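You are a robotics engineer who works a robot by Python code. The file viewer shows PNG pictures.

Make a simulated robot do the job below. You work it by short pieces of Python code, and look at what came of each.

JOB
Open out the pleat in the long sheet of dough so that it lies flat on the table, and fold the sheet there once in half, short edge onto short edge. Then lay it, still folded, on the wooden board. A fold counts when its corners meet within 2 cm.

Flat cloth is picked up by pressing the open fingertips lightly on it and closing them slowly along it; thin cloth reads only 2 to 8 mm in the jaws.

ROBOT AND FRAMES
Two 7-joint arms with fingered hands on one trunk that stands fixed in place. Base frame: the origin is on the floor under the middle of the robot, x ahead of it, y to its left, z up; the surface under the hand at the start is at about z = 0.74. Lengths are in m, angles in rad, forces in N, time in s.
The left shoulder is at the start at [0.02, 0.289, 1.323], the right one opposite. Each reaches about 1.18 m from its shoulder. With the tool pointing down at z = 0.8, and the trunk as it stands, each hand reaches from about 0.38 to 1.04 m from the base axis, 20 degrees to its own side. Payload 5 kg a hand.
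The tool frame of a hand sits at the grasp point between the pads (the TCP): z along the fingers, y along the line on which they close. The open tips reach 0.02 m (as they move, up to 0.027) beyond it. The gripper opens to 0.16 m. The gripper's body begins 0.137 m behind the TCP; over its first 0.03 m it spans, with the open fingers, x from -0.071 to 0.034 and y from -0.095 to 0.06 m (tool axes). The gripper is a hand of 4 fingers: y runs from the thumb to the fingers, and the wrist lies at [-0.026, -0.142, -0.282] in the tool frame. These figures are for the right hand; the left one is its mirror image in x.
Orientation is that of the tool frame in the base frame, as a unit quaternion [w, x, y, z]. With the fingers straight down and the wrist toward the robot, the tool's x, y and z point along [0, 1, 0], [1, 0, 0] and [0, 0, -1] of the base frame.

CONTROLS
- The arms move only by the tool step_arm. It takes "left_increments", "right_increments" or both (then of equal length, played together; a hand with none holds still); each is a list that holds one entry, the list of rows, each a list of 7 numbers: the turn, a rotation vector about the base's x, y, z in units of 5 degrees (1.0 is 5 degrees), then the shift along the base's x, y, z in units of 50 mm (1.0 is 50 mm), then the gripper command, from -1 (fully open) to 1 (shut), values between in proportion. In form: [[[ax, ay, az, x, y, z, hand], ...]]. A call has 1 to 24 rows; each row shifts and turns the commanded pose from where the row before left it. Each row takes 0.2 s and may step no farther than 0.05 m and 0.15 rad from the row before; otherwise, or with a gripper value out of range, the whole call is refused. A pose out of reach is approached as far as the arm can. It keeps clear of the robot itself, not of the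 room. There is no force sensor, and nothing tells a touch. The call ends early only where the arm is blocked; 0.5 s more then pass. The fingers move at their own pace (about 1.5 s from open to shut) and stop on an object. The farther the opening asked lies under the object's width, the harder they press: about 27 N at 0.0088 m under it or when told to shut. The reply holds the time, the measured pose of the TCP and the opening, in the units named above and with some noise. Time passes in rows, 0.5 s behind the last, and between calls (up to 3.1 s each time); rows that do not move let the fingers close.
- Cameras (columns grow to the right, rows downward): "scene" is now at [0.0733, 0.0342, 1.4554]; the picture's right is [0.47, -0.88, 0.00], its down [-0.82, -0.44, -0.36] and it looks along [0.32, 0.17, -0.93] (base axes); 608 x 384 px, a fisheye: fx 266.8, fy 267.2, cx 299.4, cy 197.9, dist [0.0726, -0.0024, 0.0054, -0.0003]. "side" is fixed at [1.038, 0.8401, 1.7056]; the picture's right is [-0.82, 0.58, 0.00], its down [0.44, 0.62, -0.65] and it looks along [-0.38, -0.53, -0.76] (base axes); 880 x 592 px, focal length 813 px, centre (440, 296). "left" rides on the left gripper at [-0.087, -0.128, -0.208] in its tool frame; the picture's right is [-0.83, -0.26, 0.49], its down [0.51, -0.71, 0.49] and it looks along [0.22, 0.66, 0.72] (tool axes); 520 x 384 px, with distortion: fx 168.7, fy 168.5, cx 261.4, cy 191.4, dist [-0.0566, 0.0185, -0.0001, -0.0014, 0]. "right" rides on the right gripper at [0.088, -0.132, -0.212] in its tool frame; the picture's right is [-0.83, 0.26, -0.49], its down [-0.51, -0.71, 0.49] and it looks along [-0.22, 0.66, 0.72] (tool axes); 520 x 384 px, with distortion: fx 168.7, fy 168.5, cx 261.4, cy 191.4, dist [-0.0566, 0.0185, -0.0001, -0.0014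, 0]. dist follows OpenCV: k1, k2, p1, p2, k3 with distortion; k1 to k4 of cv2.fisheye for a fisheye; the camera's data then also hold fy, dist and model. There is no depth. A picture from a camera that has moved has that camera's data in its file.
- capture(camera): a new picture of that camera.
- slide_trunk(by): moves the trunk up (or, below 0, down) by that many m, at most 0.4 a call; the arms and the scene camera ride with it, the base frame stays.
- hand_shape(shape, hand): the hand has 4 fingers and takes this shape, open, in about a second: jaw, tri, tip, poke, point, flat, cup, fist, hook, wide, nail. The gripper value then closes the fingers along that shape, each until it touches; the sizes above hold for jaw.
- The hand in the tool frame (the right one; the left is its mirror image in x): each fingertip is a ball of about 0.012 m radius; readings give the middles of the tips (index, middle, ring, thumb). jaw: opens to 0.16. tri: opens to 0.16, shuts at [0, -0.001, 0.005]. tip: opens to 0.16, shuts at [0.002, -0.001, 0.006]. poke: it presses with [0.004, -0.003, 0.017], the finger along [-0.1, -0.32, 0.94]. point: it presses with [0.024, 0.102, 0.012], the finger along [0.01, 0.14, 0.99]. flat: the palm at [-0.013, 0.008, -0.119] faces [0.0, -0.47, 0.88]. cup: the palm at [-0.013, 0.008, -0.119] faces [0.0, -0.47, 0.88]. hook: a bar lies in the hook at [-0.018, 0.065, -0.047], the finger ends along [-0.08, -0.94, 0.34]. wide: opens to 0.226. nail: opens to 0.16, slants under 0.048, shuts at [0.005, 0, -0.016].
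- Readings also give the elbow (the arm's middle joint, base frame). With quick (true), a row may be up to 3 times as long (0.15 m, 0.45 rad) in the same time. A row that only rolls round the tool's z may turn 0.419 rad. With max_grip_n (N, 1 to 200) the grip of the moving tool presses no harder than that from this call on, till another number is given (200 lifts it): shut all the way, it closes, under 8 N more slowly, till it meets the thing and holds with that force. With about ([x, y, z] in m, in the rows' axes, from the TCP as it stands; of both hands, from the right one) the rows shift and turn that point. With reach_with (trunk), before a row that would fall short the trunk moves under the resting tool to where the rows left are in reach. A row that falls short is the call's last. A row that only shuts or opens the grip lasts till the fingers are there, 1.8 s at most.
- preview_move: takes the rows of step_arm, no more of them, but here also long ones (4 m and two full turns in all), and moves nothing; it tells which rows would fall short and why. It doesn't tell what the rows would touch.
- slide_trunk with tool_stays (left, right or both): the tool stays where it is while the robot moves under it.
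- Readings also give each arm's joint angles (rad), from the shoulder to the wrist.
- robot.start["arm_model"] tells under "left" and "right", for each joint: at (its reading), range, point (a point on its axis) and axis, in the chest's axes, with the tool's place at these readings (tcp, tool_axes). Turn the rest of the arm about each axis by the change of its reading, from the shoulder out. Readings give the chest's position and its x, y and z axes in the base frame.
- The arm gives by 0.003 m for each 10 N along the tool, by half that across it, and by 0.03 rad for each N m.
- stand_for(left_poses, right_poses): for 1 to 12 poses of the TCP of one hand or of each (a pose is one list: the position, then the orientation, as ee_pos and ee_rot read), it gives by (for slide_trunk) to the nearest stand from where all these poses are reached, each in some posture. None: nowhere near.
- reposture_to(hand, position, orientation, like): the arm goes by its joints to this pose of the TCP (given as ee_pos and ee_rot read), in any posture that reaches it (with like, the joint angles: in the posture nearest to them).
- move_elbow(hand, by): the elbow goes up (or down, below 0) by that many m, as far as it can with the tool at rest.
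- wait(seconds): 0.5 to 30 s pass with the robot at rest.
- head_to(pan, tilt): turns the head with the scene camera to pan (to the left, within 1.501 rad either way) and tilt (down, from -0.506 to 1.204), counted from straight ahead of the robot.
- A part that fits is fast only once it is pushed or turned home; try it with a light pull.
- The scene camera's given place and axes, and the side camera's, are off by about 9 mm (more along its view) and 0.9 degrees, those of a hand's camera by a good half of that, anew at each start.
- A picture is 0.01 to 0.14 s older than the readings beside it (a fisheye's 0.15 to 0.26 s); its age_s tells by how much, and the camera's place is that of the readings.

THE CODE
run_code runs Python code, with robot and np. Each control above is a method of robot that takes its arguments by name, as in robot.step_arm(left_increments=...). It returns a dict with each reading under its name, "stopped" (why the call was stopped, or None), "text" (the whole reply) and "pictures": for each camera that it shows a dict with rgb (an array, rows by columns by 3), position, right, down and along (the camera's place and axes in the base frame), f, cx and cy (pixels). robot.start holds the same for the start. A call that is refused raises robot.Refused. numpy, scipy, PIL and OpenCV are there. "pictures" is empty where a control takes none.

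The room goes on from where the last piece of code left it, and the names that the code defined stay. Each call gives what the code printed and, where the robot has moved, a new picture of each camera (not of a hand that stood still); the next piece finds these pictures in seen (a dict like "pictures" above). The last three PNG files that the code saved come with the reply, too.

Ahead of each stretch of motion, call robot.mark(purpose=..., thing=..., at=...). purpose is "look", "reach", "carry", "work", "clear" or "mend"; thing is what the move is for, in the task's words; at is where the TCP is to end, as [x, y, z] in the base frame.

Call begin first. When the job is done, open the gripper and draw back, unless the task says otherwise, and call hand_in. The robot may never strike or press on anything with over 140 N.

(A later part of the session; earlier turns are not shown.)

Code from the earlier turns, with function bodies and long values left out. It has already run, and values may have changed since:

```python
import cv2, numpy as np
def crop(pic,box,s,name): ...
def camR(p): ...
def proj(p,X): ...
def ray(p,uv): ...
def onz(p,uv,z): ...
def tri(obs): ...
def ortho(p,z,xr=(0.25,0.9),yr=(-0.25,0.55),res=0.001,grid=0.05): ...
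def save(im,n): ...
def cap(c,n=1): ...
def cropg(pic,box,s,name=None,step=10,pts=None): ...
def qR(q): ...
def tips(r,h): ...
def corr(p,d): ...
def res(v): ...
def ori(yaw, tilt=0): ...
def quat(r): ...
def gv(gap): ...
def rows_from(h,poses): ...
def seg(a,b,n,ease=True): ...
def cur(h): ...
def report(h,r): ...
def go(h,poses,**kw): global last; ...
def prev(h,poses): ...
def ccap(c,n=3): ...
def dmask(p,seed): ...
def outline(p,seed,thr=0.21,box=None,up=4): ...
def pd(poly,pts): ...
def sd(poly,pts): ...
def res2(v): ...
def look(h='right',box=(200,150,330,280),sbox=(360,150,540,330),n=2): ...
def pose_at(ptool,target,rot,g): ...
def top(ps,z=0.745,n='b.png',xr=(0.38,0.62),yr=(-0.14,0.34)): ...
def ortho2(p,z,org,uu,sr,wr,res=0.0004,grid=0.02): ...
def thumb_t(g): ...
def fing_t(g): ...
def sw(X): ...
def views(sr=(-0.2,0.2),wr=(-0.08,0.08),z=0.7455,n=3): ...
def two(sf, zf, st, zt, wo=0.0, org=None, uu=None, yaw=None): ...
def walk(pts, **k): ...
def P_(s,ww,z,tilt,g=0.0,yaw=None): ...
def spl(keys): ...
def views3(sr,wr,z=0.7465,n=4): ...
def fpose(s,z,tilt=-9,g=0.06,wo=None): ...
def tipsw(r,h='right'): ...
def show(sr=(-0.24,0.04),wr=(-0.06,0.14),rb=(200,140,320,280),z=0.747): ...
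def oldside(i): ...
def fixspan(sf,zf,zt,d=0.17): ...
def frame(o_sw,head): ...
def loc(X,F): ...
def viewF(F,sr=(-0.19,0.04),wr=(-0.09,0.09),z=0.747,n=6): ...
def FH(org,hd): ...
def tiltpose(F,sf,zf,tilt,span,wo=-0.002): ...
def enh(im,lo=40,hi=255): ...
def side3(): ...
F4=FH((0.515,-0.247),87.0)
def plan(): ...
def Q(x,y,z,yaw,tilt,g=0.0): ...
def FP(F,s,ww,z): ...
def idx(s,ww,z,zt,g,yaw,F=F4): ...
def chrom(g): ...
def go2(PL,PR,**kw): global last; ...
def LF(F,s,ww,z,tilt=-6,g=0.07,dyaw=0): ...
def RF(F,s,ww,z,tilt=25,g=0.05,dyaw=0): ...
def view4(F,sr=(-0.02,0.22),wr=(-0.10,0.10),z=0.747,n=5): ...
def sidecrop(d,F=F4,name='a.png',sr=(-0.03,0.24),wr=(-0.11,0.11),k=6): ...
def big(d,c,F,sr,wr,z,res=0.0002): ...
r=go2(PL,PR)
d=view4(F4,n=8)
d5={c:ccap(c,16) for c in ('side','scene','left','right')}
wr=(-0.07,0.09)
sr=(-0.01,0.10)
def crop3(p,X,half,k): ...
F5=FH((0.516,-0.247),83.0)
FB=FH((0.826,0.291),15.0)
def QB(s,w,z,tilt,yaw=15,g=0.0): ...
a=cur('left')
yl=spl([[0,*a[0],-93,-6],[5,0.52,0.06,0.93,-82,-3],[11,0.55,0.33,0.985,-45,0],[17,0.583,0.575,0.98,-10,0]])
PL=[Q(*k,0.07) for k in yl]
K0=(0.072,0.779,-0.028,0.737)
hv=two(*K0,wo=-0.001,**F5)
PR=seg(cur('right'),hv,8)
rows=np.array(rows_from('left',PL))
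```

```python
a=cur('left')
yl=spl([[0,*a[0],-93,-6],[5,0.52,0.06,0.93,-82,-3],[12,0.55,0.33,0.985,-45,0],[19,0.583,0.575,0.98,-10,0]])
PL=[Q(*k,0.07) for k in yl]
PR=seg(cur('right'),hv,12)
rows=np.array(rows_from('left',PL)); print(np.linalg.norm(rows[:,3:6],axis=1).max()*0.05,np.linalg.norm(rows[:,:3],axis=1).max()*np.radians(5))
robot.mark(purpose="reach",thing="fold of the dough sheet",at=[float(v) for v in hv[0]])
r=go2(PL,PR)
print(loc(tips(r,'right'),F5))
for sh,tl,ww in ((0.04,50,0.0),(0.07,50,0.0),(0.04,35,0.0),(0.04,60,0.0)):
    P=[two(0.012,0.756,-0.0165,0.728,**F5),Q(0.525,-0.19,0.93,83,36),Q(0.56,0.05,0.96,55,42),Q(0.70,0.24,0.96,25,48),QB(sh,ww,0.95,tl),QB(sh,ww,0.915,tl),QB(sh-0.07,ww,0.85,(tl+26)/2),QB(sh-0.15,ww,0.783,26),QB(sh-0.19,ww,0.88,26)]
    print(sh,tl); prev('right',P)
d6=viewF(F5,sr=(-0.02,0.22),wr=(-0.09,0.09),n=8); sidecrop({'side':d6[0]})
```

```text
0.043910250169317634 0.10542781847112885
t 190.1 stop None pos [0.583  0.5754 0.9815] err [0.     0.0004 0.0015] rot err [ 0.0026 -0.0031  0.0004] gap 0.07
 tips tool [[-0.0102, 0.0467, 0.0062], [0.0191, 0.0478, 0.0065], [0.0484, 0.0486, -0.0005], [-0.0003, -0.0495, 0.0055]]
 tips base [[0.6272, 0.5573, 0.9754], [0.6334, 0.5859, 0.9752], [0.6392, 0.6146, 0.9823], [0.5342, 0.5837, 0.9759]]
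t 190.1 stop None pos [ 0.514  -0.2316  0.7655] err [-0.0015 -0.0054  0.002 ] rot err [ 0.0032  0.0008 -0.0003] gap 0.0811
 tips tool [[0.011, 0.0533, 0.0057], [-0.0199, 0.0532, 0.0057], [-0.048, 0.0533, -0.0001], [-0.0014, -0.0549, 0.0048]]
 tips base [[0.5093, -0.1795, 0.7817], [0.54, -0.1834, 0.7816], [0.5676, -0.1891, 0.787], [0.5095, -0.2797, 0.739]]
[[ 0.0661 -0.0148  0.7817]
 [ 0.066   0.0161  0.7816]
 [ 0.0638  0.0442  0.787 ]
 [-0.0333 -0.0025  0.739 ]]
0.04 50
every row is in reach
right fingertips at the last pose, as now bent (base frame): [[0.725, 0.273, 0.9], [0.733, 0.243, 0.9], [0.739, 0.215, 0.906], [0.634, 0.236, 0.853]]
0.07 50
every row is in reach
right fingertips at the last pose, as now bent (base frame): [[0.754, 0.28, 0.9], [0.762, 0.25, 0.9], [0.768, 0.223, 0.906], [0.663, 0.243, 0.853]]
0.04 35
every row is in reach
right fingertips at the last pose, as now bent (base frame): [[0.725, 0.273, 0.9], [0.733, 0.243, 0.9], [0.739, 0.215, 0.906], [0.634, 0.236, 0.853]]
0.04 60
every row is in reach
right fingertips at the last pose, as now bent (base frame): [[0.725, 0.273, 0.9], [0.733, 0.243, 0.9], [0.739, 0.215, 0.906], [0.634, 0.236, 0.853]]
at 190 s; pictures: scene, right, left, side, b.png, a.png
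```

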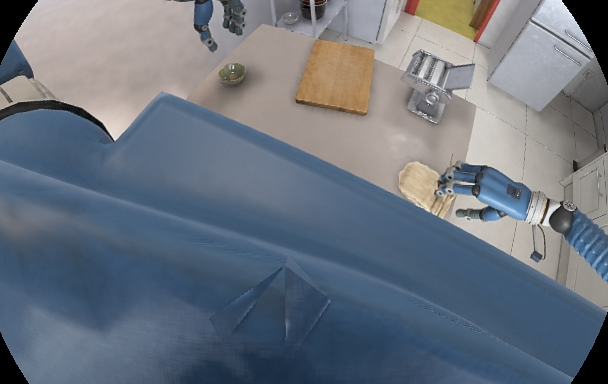

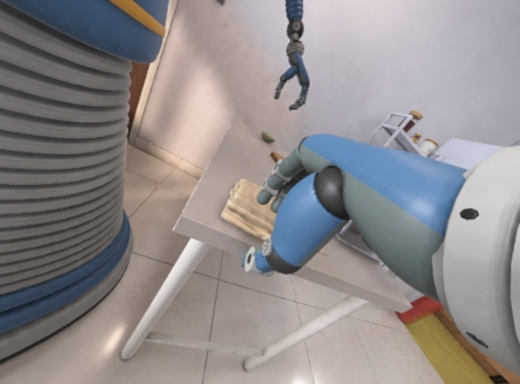

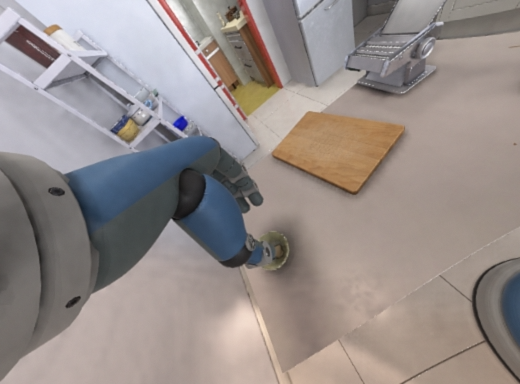

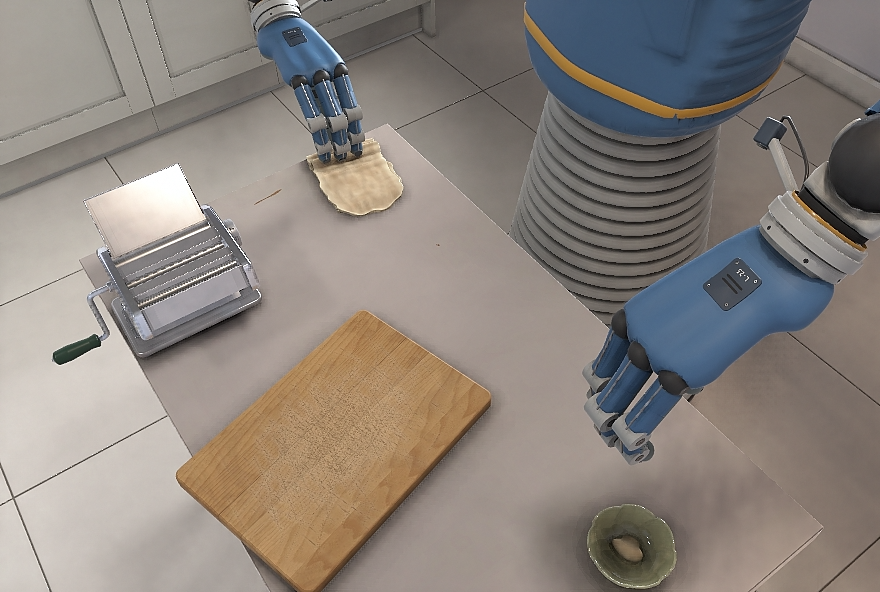

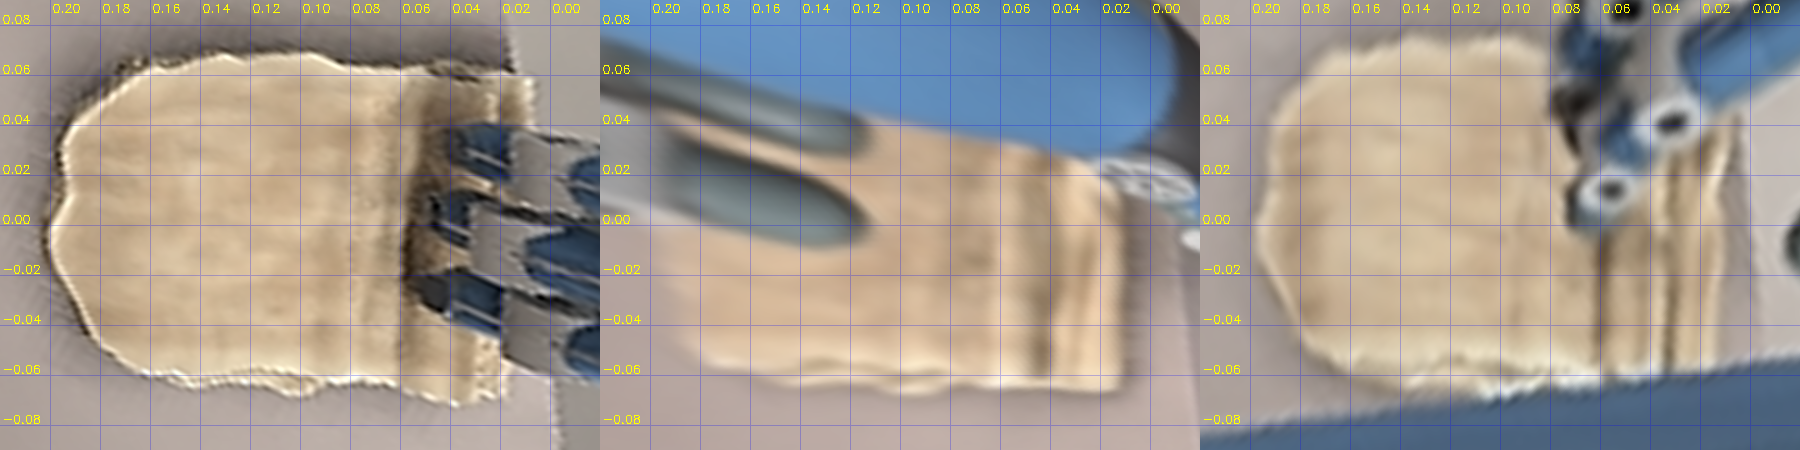

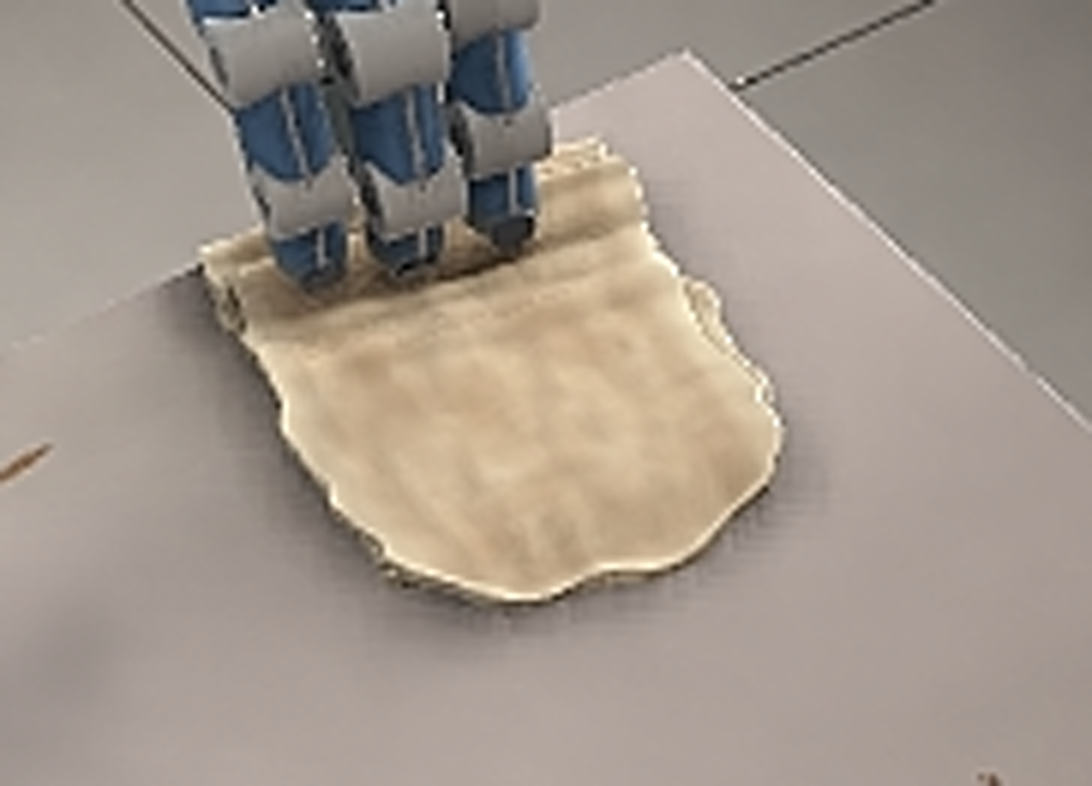

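```python
K1a=(0.067,0.765,-0.029,0.724); K1=(0.061,0.7555,-0.029,0.715); K1b=(0.038,0.7555,-0.022,0.713)
P=walk([(0,K0),(2,K1a),(3,K1),(6,K1b)],wo=-0.001,**F5)
robot.mark(purpose="reach",thing="fold of the dough sheet",at=[float(v) for v in P[-1][0]])
r=go('right',P)
print(loc(tips(r,'right'),F5))
d7=viewF(F5,sr=(-0.04,0.20),wr=(-0.09,0.09),n=8); sidecrop({'side':d7[0]})
save(crop3(d7[1],FP(F5,0.02,-0.03,0.75),55,9),'c.png')
```

```text
t 192.8 stop None pos [ 0.5117 -0.2441  0.7429] err [-0.002  -0.0028  0.0036] rot err [ 0.0022 -0.0044  0.0007] gap 0.0494
 tips tool [[0.0105, 0.0349, 0.0059], [-0.0199, 0.0383, 0.0067], [-0.0477, 0.0333, -0.0005], [-0.0002, -0.0351, 0.0034]]
 tips base [[0.505, -0.2115, 0.7589], [0.5356, -0.212, 0.7604], [0.5622, -0.2236, 0.7633], [0.5088, -0.2701, 0.7193]]
[[ 0.0339 -0.0152  0.7589]
 [ 0.0371  0.0152  0.7604]
 [ 0.0288  0.043   0.7633]
 [-0.0238 -0.0043  0.7193]]
at 193 s; pictures: scene, right, side, b.png, a.png, c.png
```

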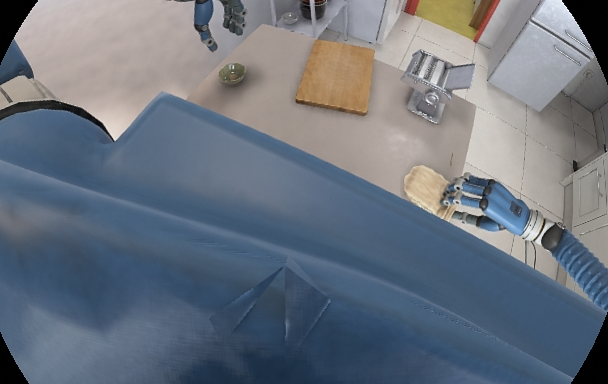

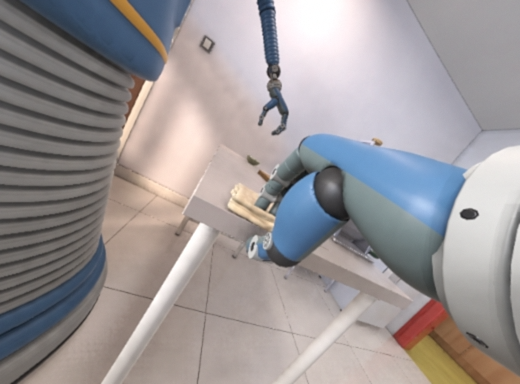

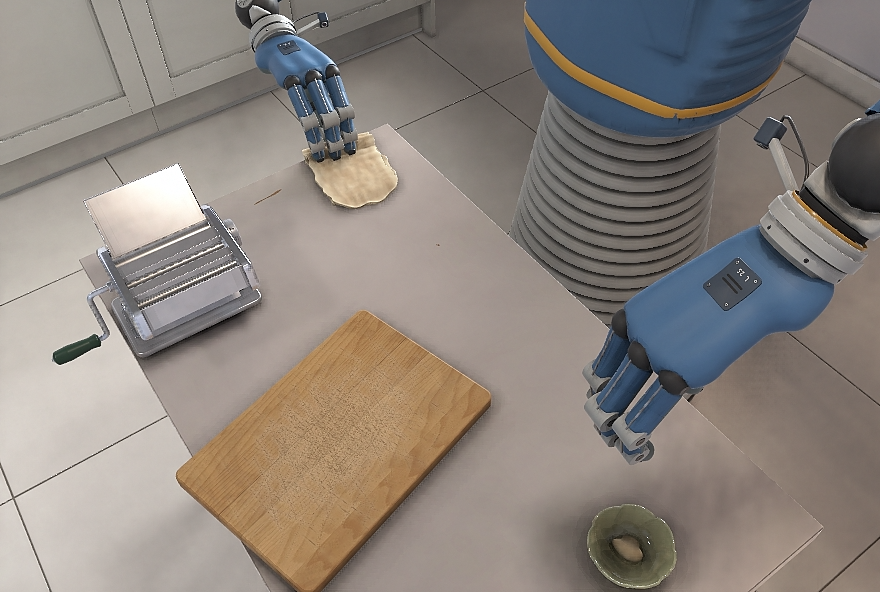

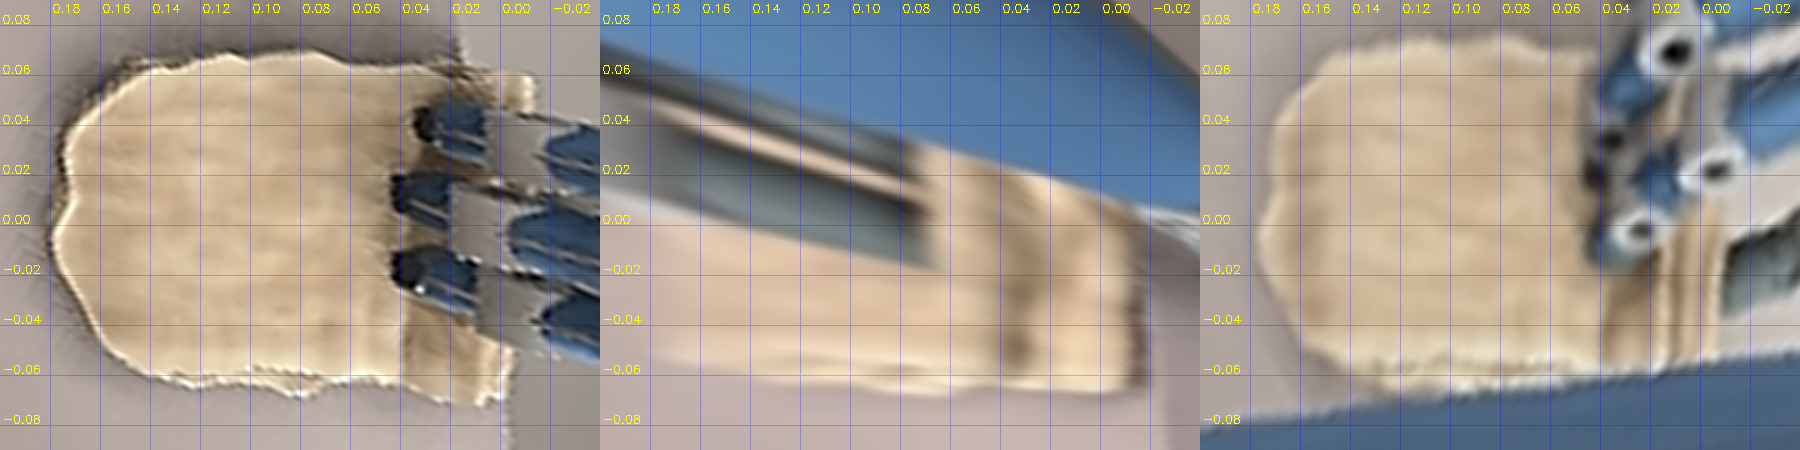

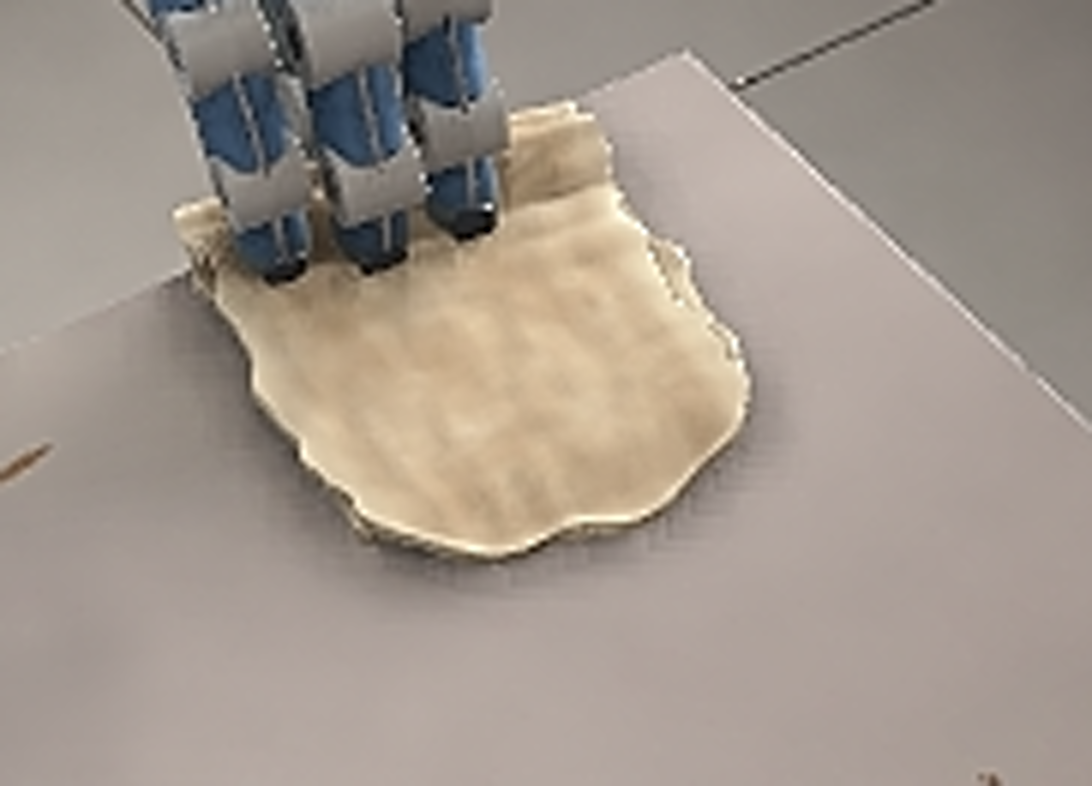

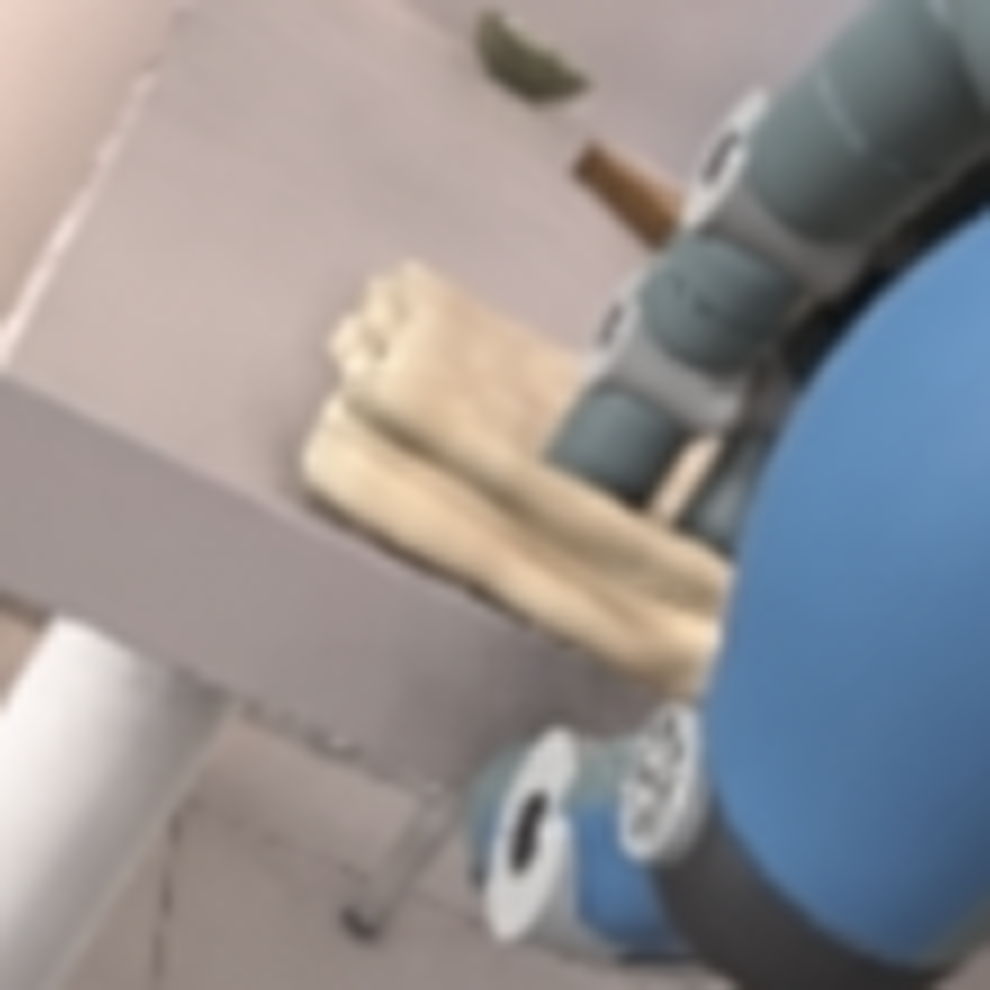

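```python
K2=(0.023,0.7555,-0.017,0.716); K3=(0.016,0.756,-0.0165,0.728)
P=walk([(0,K1b),(4,K2),(3,K3)],wo=-0.001,**F5)
robot.mark(purpose="reach",thing="fold of the dough sheet",at=[float(v) for v in P[-1][0]])
r=go('right',P)
print(loc(tips(r,'right'),F5))
d8=viewF(F5,sr=(-0.06,0.18),wr=(-0.09,0.09),n=8); sidecrop({'side':d8[0]},sr=(-0.06,0.2))
save(crop3(d8[1],FP(F5,0.0,-0.03,0.75),55,9),'c.png')
```

```text
t 194.9 stop None pos [ 0.5107 -0.2535  0.7494] err [-0.0019 -0.0035  0.0027] rot err [0.0068 0.0004 0.0044] gap 0.0185
 tips tool [[0.0106, 0.0181, 0.0064], [-0.0193, 0.0205, 0.0052], [-0.048, 0.0166, 0.0003], [0.0002, -0.0134, 0.0024]]
 tips base [[0.5023, -0.2348, 0.7571], [0.5321, -0.2374, 0.7596], [0.5598, -0.2469, 0.7604], [0.5095, -0.2616, 0.7385]]
[[ 0.0105 -0.0151  0.7571]
 [ 0.0115  0.0148  0.7596]
 [ 0.0055  0.0435  0.7604]
 [-0.0153 -0.0046  0.7385]]
at 195 s; pictures: scene, right, side, b.png, a.png, c.png
```

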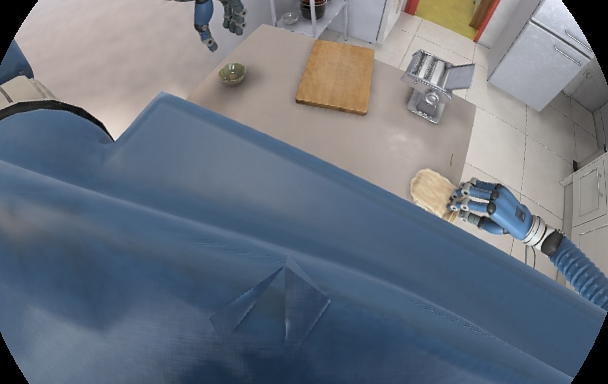

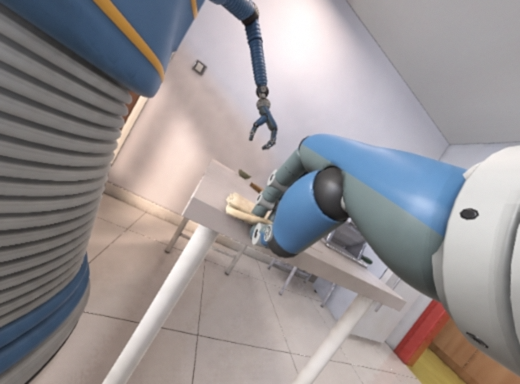

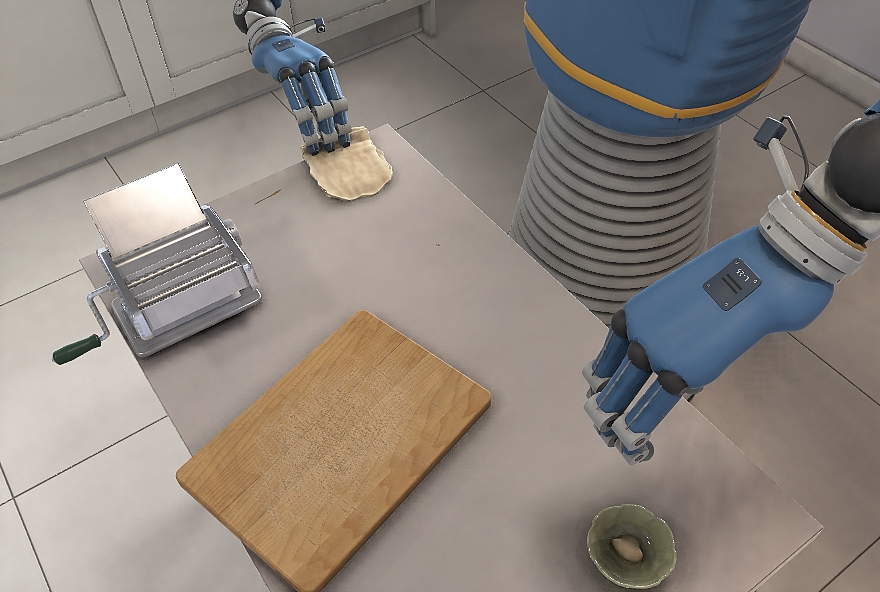

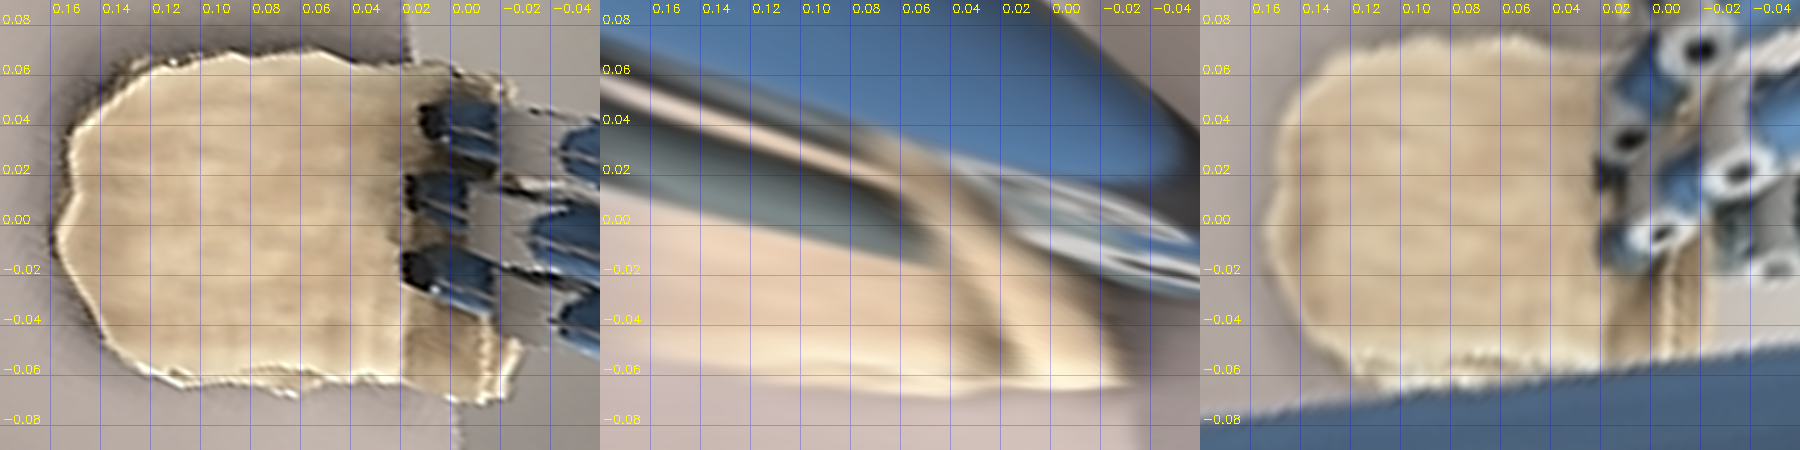

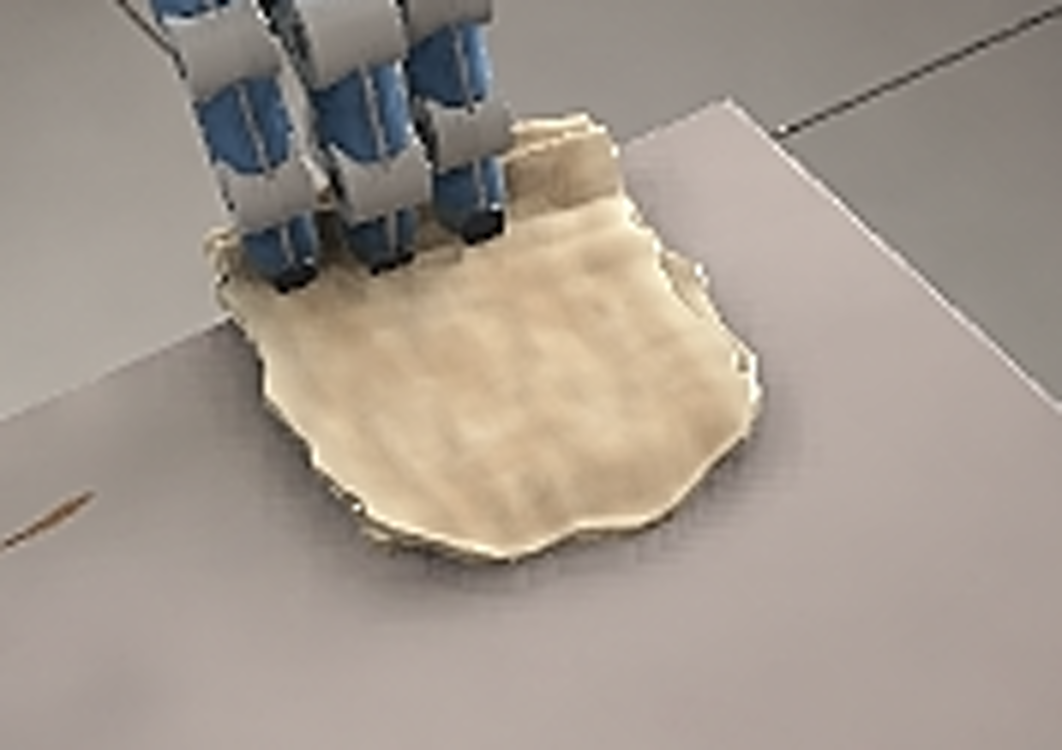

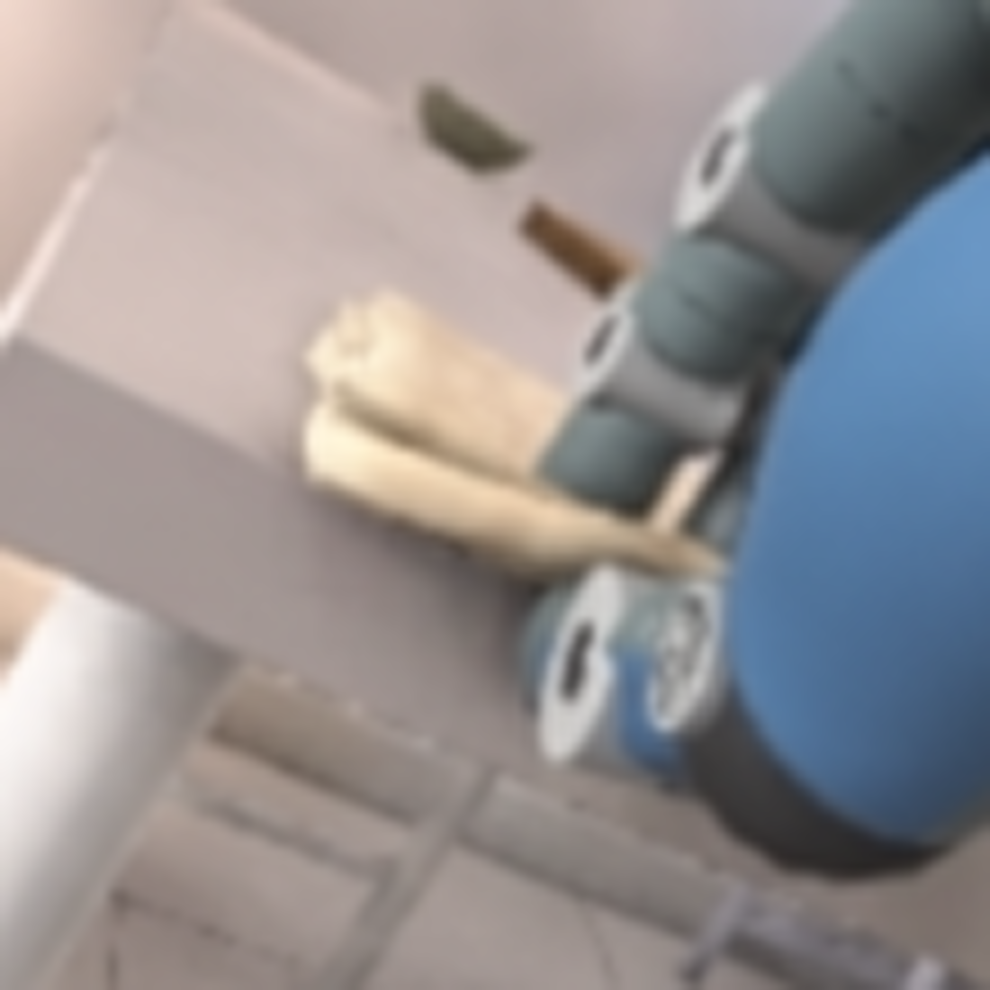

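```python
a=cur('right'); print(a[0],a[2], a[1].apply([0,0,1]))
b=(a[0]+[0,-0.002,0.009],a[1],0.0)
c=(b[0]+[0.001,0.010,0.040],ori(83,38),0.0)
robot.mark(purpose="carry",thing="folded dough sheet",at=[float(v) for v in FP(FB,-0.11,0,0.783)])
P=seg(a,b,4,ease=False)+[b,b]+seg(b,c,5)
r=go('right',P)
print(loc(tips(r,'right'),F5))
d9=viewF(F5,sr=(-0.06,0.18),wr=(-0.09,0.09),n=2); sidecrop({'side':d9[0]},sr=(-0.1,0.2))
save(crop3(d9[1],FP(F5,0.01,-0.03,0.78),65,8),'c.png')
```

```text
[ 0.5126 -0.25    0.7467] 0.017198135157603316 [ 0.0825  0.672  -0.7359]
t 197.8 stop None pos [ 0.5114 -0.2449  0.7973] err [-0.0022 -0.0029  0.0016] rot err [-0.0001 -0.     -0.0006] gap 0.0049
 tips tool [[0.0109, 0.0145, 0.0067], [-0.019, 0.0143, 0.0058], [-0.0475, 0.0098, 0.0016], [0.0013, -0.0143, 0.0039]]
 tips base [[0.5025, -0.2281, 0.8009], [0.5321, -0.2325, 0.8015], [0.5596, -0.2421, 0.8021], [0.509, -0.2535, 0.7854]]
[[ 0.0171 -0.0157  0.8009]
 [ 0.0164  0.0142  0.8015]
 [ 0.0102  0.0427  0.8021]
 [-0.0073 -0.0061  0.7854]]
at 198 s; pictures: scene, right, side, b.png, a.png, c.png
```

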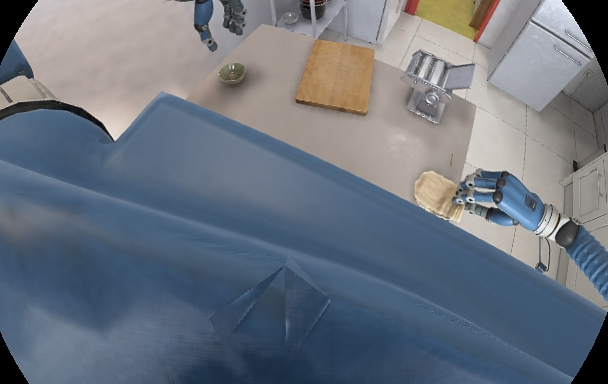

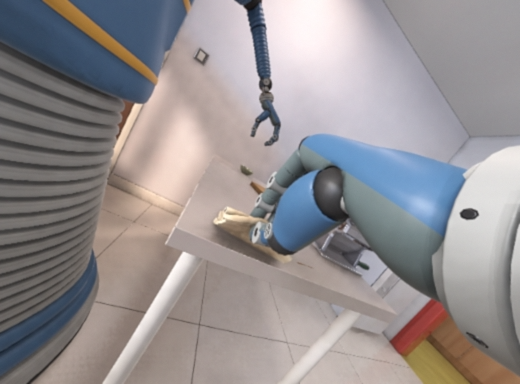

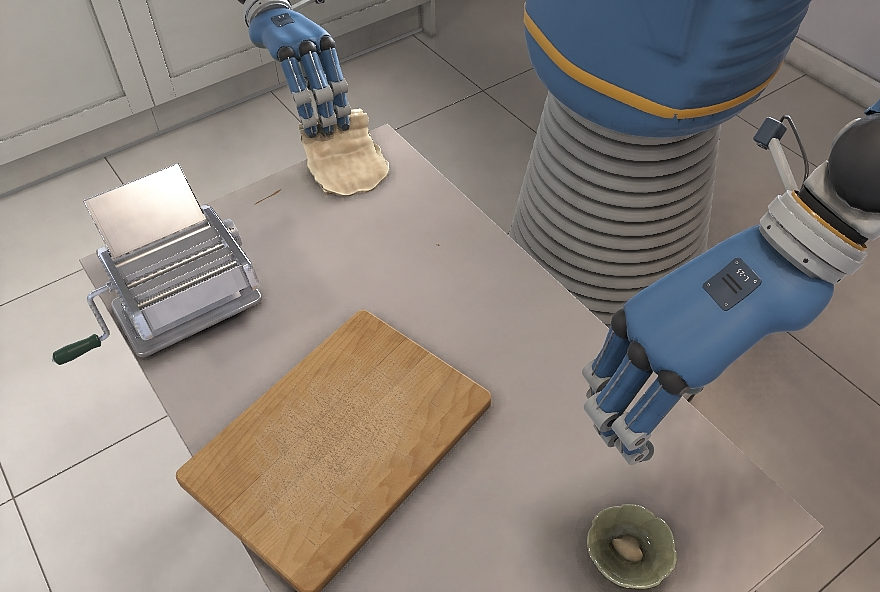

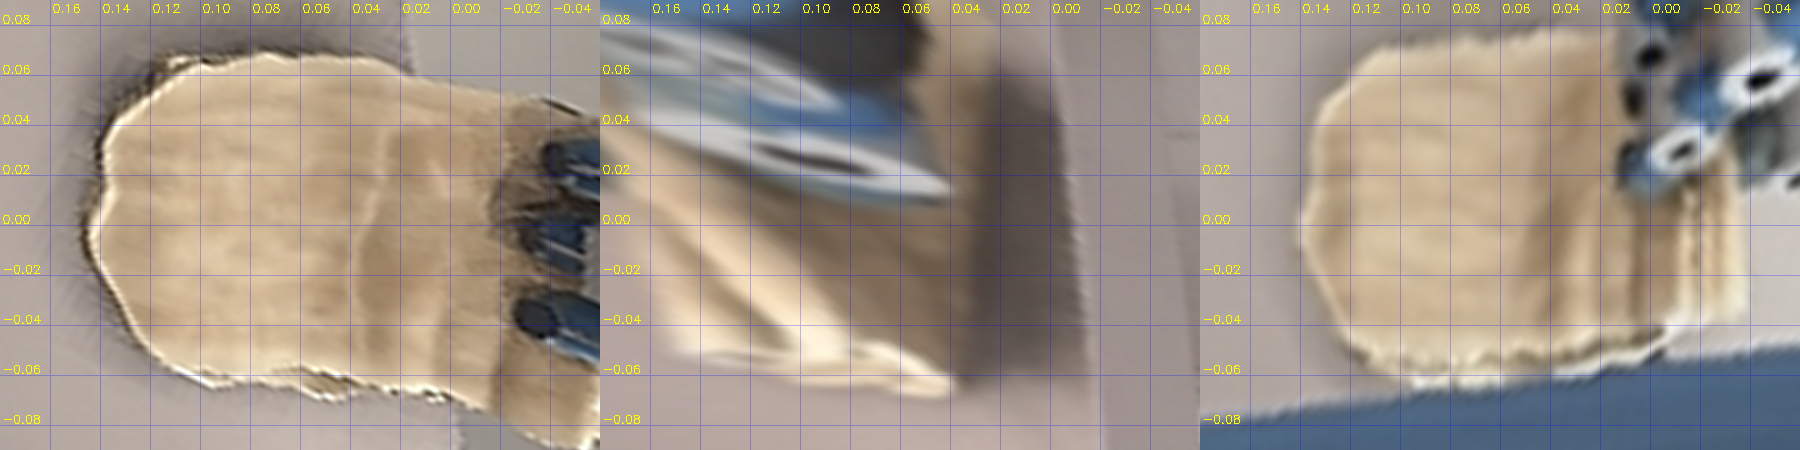

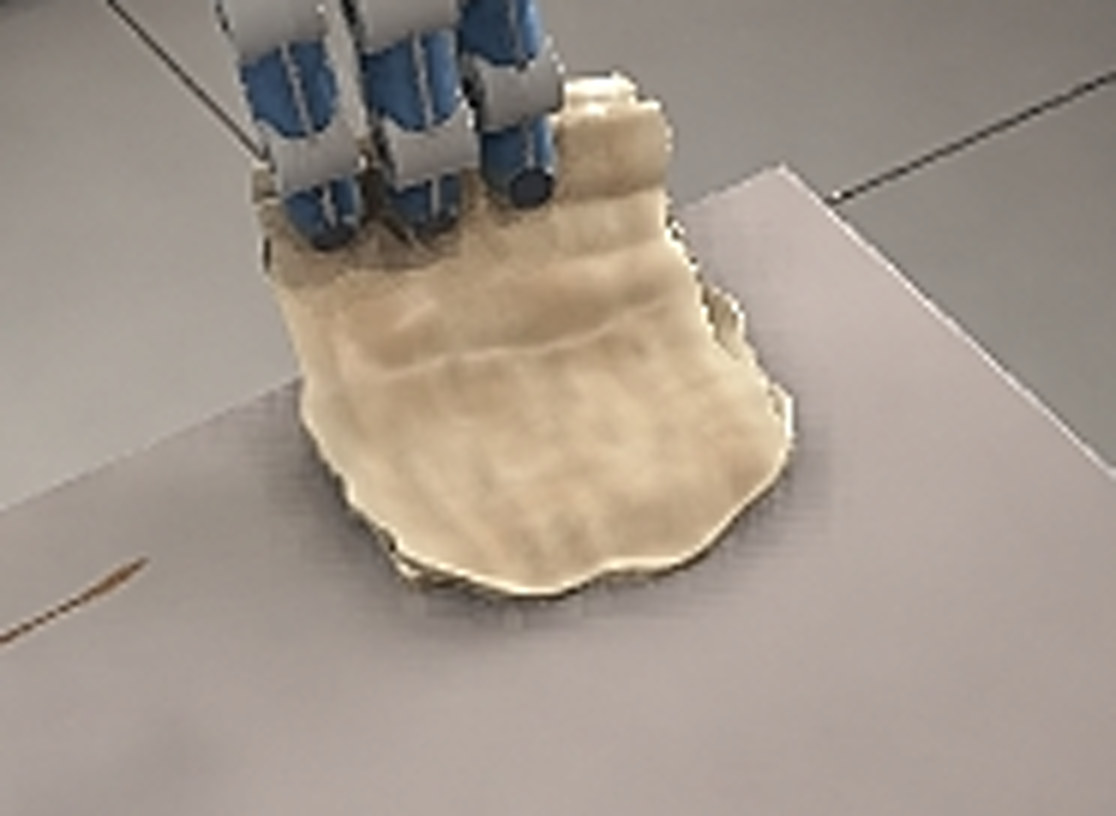

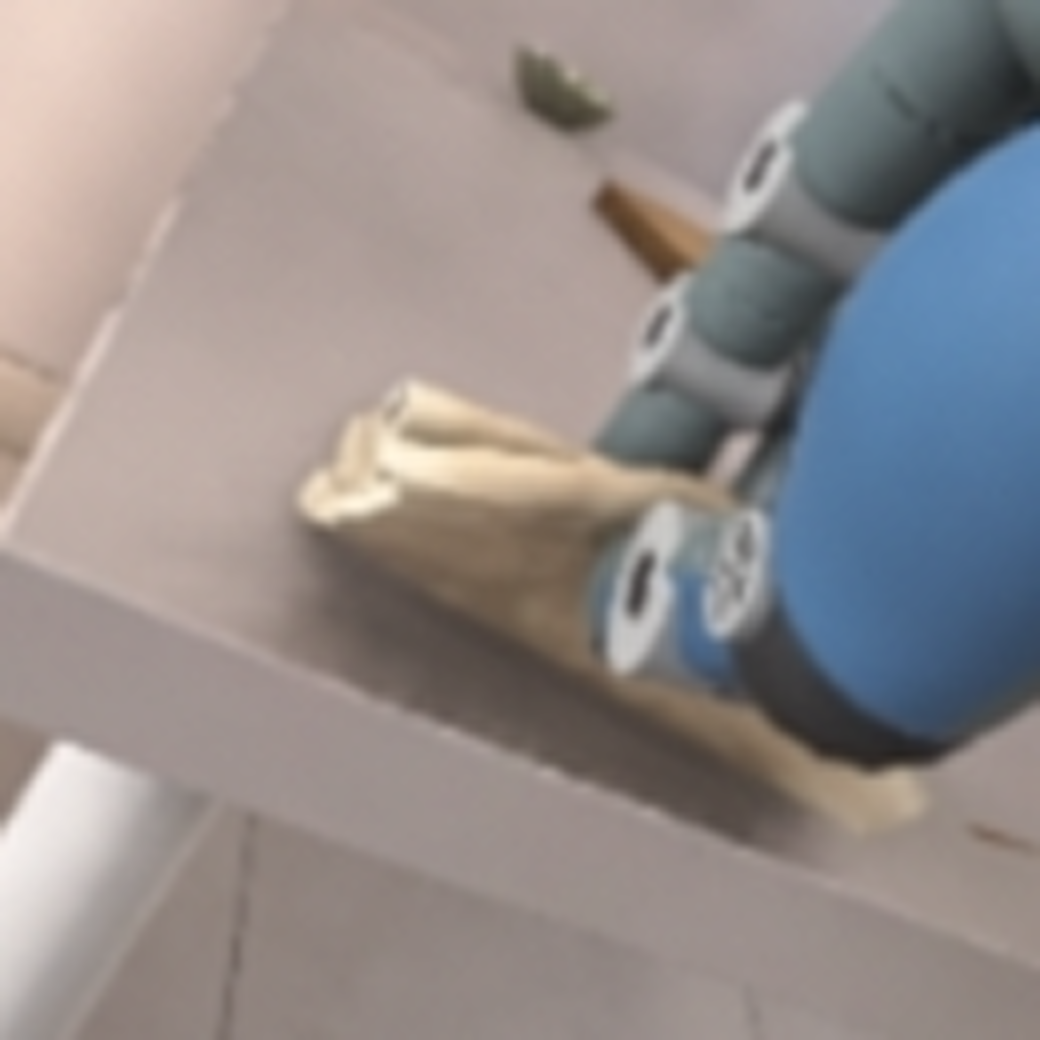

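```python
a=cur('right'); E=FP(FB,0.068,0,0.950)
ks=spl([[0,*a[0],83,38],[3,0.519,-0.208,0.858,83,38],[7,0.529,-0.145,0.938,79,39],[11,0.565,0.0,0.966,60,42],[16,0.69,0.185,0.970,34,47],[21,0.845,0.288,0.960,18,50],[24,*E,15,50]])
P=[Q(*k,0.0) for k in ks]
rows=np.array(rows_from('right',P)); print(np.round(np.linalg.norm(rows[:,3:6],axis=1)*50,0),np.linalg.norm(rows[:,:3],axis=1).max()*np.radians(5))
pr=robot.preview_move(right_increments=[rows.tolist()]); print(pr['text'])
```

```text
[23. 24. 24. 26. 27. 26. 25. 30. 39. 42. 41. 42. 47. 48. 46. 42. 40. 42. 41. 36. 28. 21. 18. 13.] 0.100699906673934
every row is in reach
right fingertips at the last pose, as now bent (base frame): [[0.901, 0.319, 0.958], [0.908, 0.29, 0.959], [0.91, 0.261, 0.959], [0.883, 0.304, 0.938]]
at 198 s; pictures: scene, side
```

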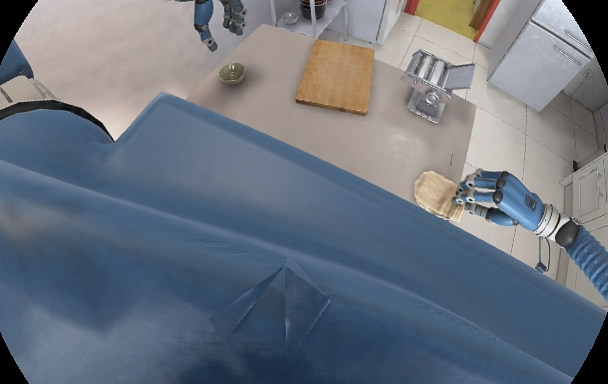

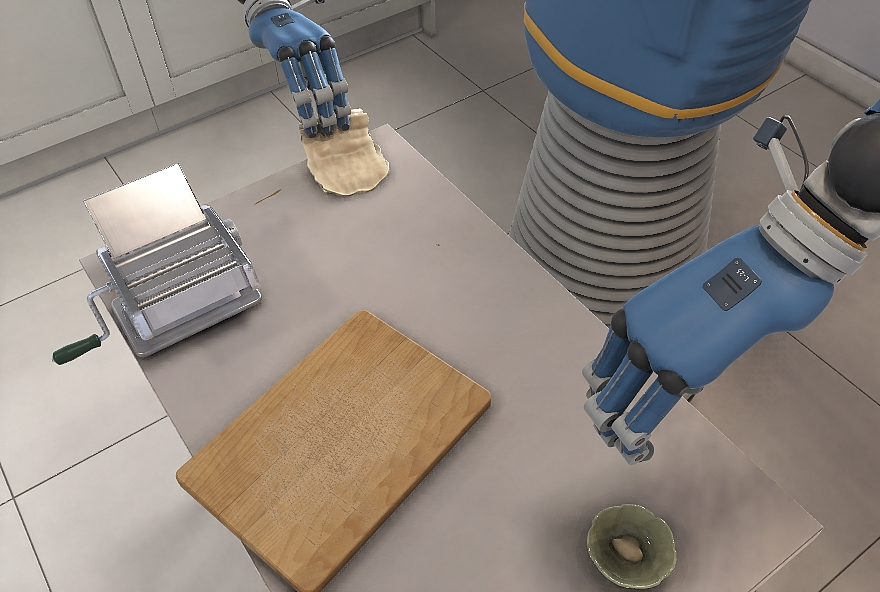

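```python
robot.mark(purpose="carry",thing="folded dough sheet",at=[float(v) for v in E])
r=go('right',P)
dh={c:ccap(c,2) for c in ('side','scene','left','right')}
X=FP(FB,0.075,0,0.87)
save(crop3(dh['side'],X,100,5),'a.png')
save(np.hstack([crop3(dh['left'],X,50,8),crop3(dh['scene'],X+[0,0,-0.03],30,40/3)]) if False else crop3(dh['left'],X,50,9),'b.png')
save(cv2.resize(dh['right']['rgb'],None,fx=2.4,fy=2.4,interpolation=cv2.INTER_CUBIC),'c.png')
```

```text
t 204.0 stop None pos [0.8893 0.3054 0.9507] err [-0.0024 -0.0032  0.0007] rot err [-0.0057 -0.0037 -0.    ] gap 0.0039
 tips tool [[0.0111, 0.0136, 0.0053], [-0.0194, 0.014, 0.0069], [-0.0478, 0.0077, 0.0009], [-0.003, -0.0145, 0.0045]]
 tips base [[0.8988, 0.3195, 0.9577], [0.9081, 0.2904, 0.9571], [0.9071, 0.2607, 0.9563], [0.8845, 0.3009, 0.9367]]
at 205 s; pictures: scene, right, side, a.png, b.png, c.png
```

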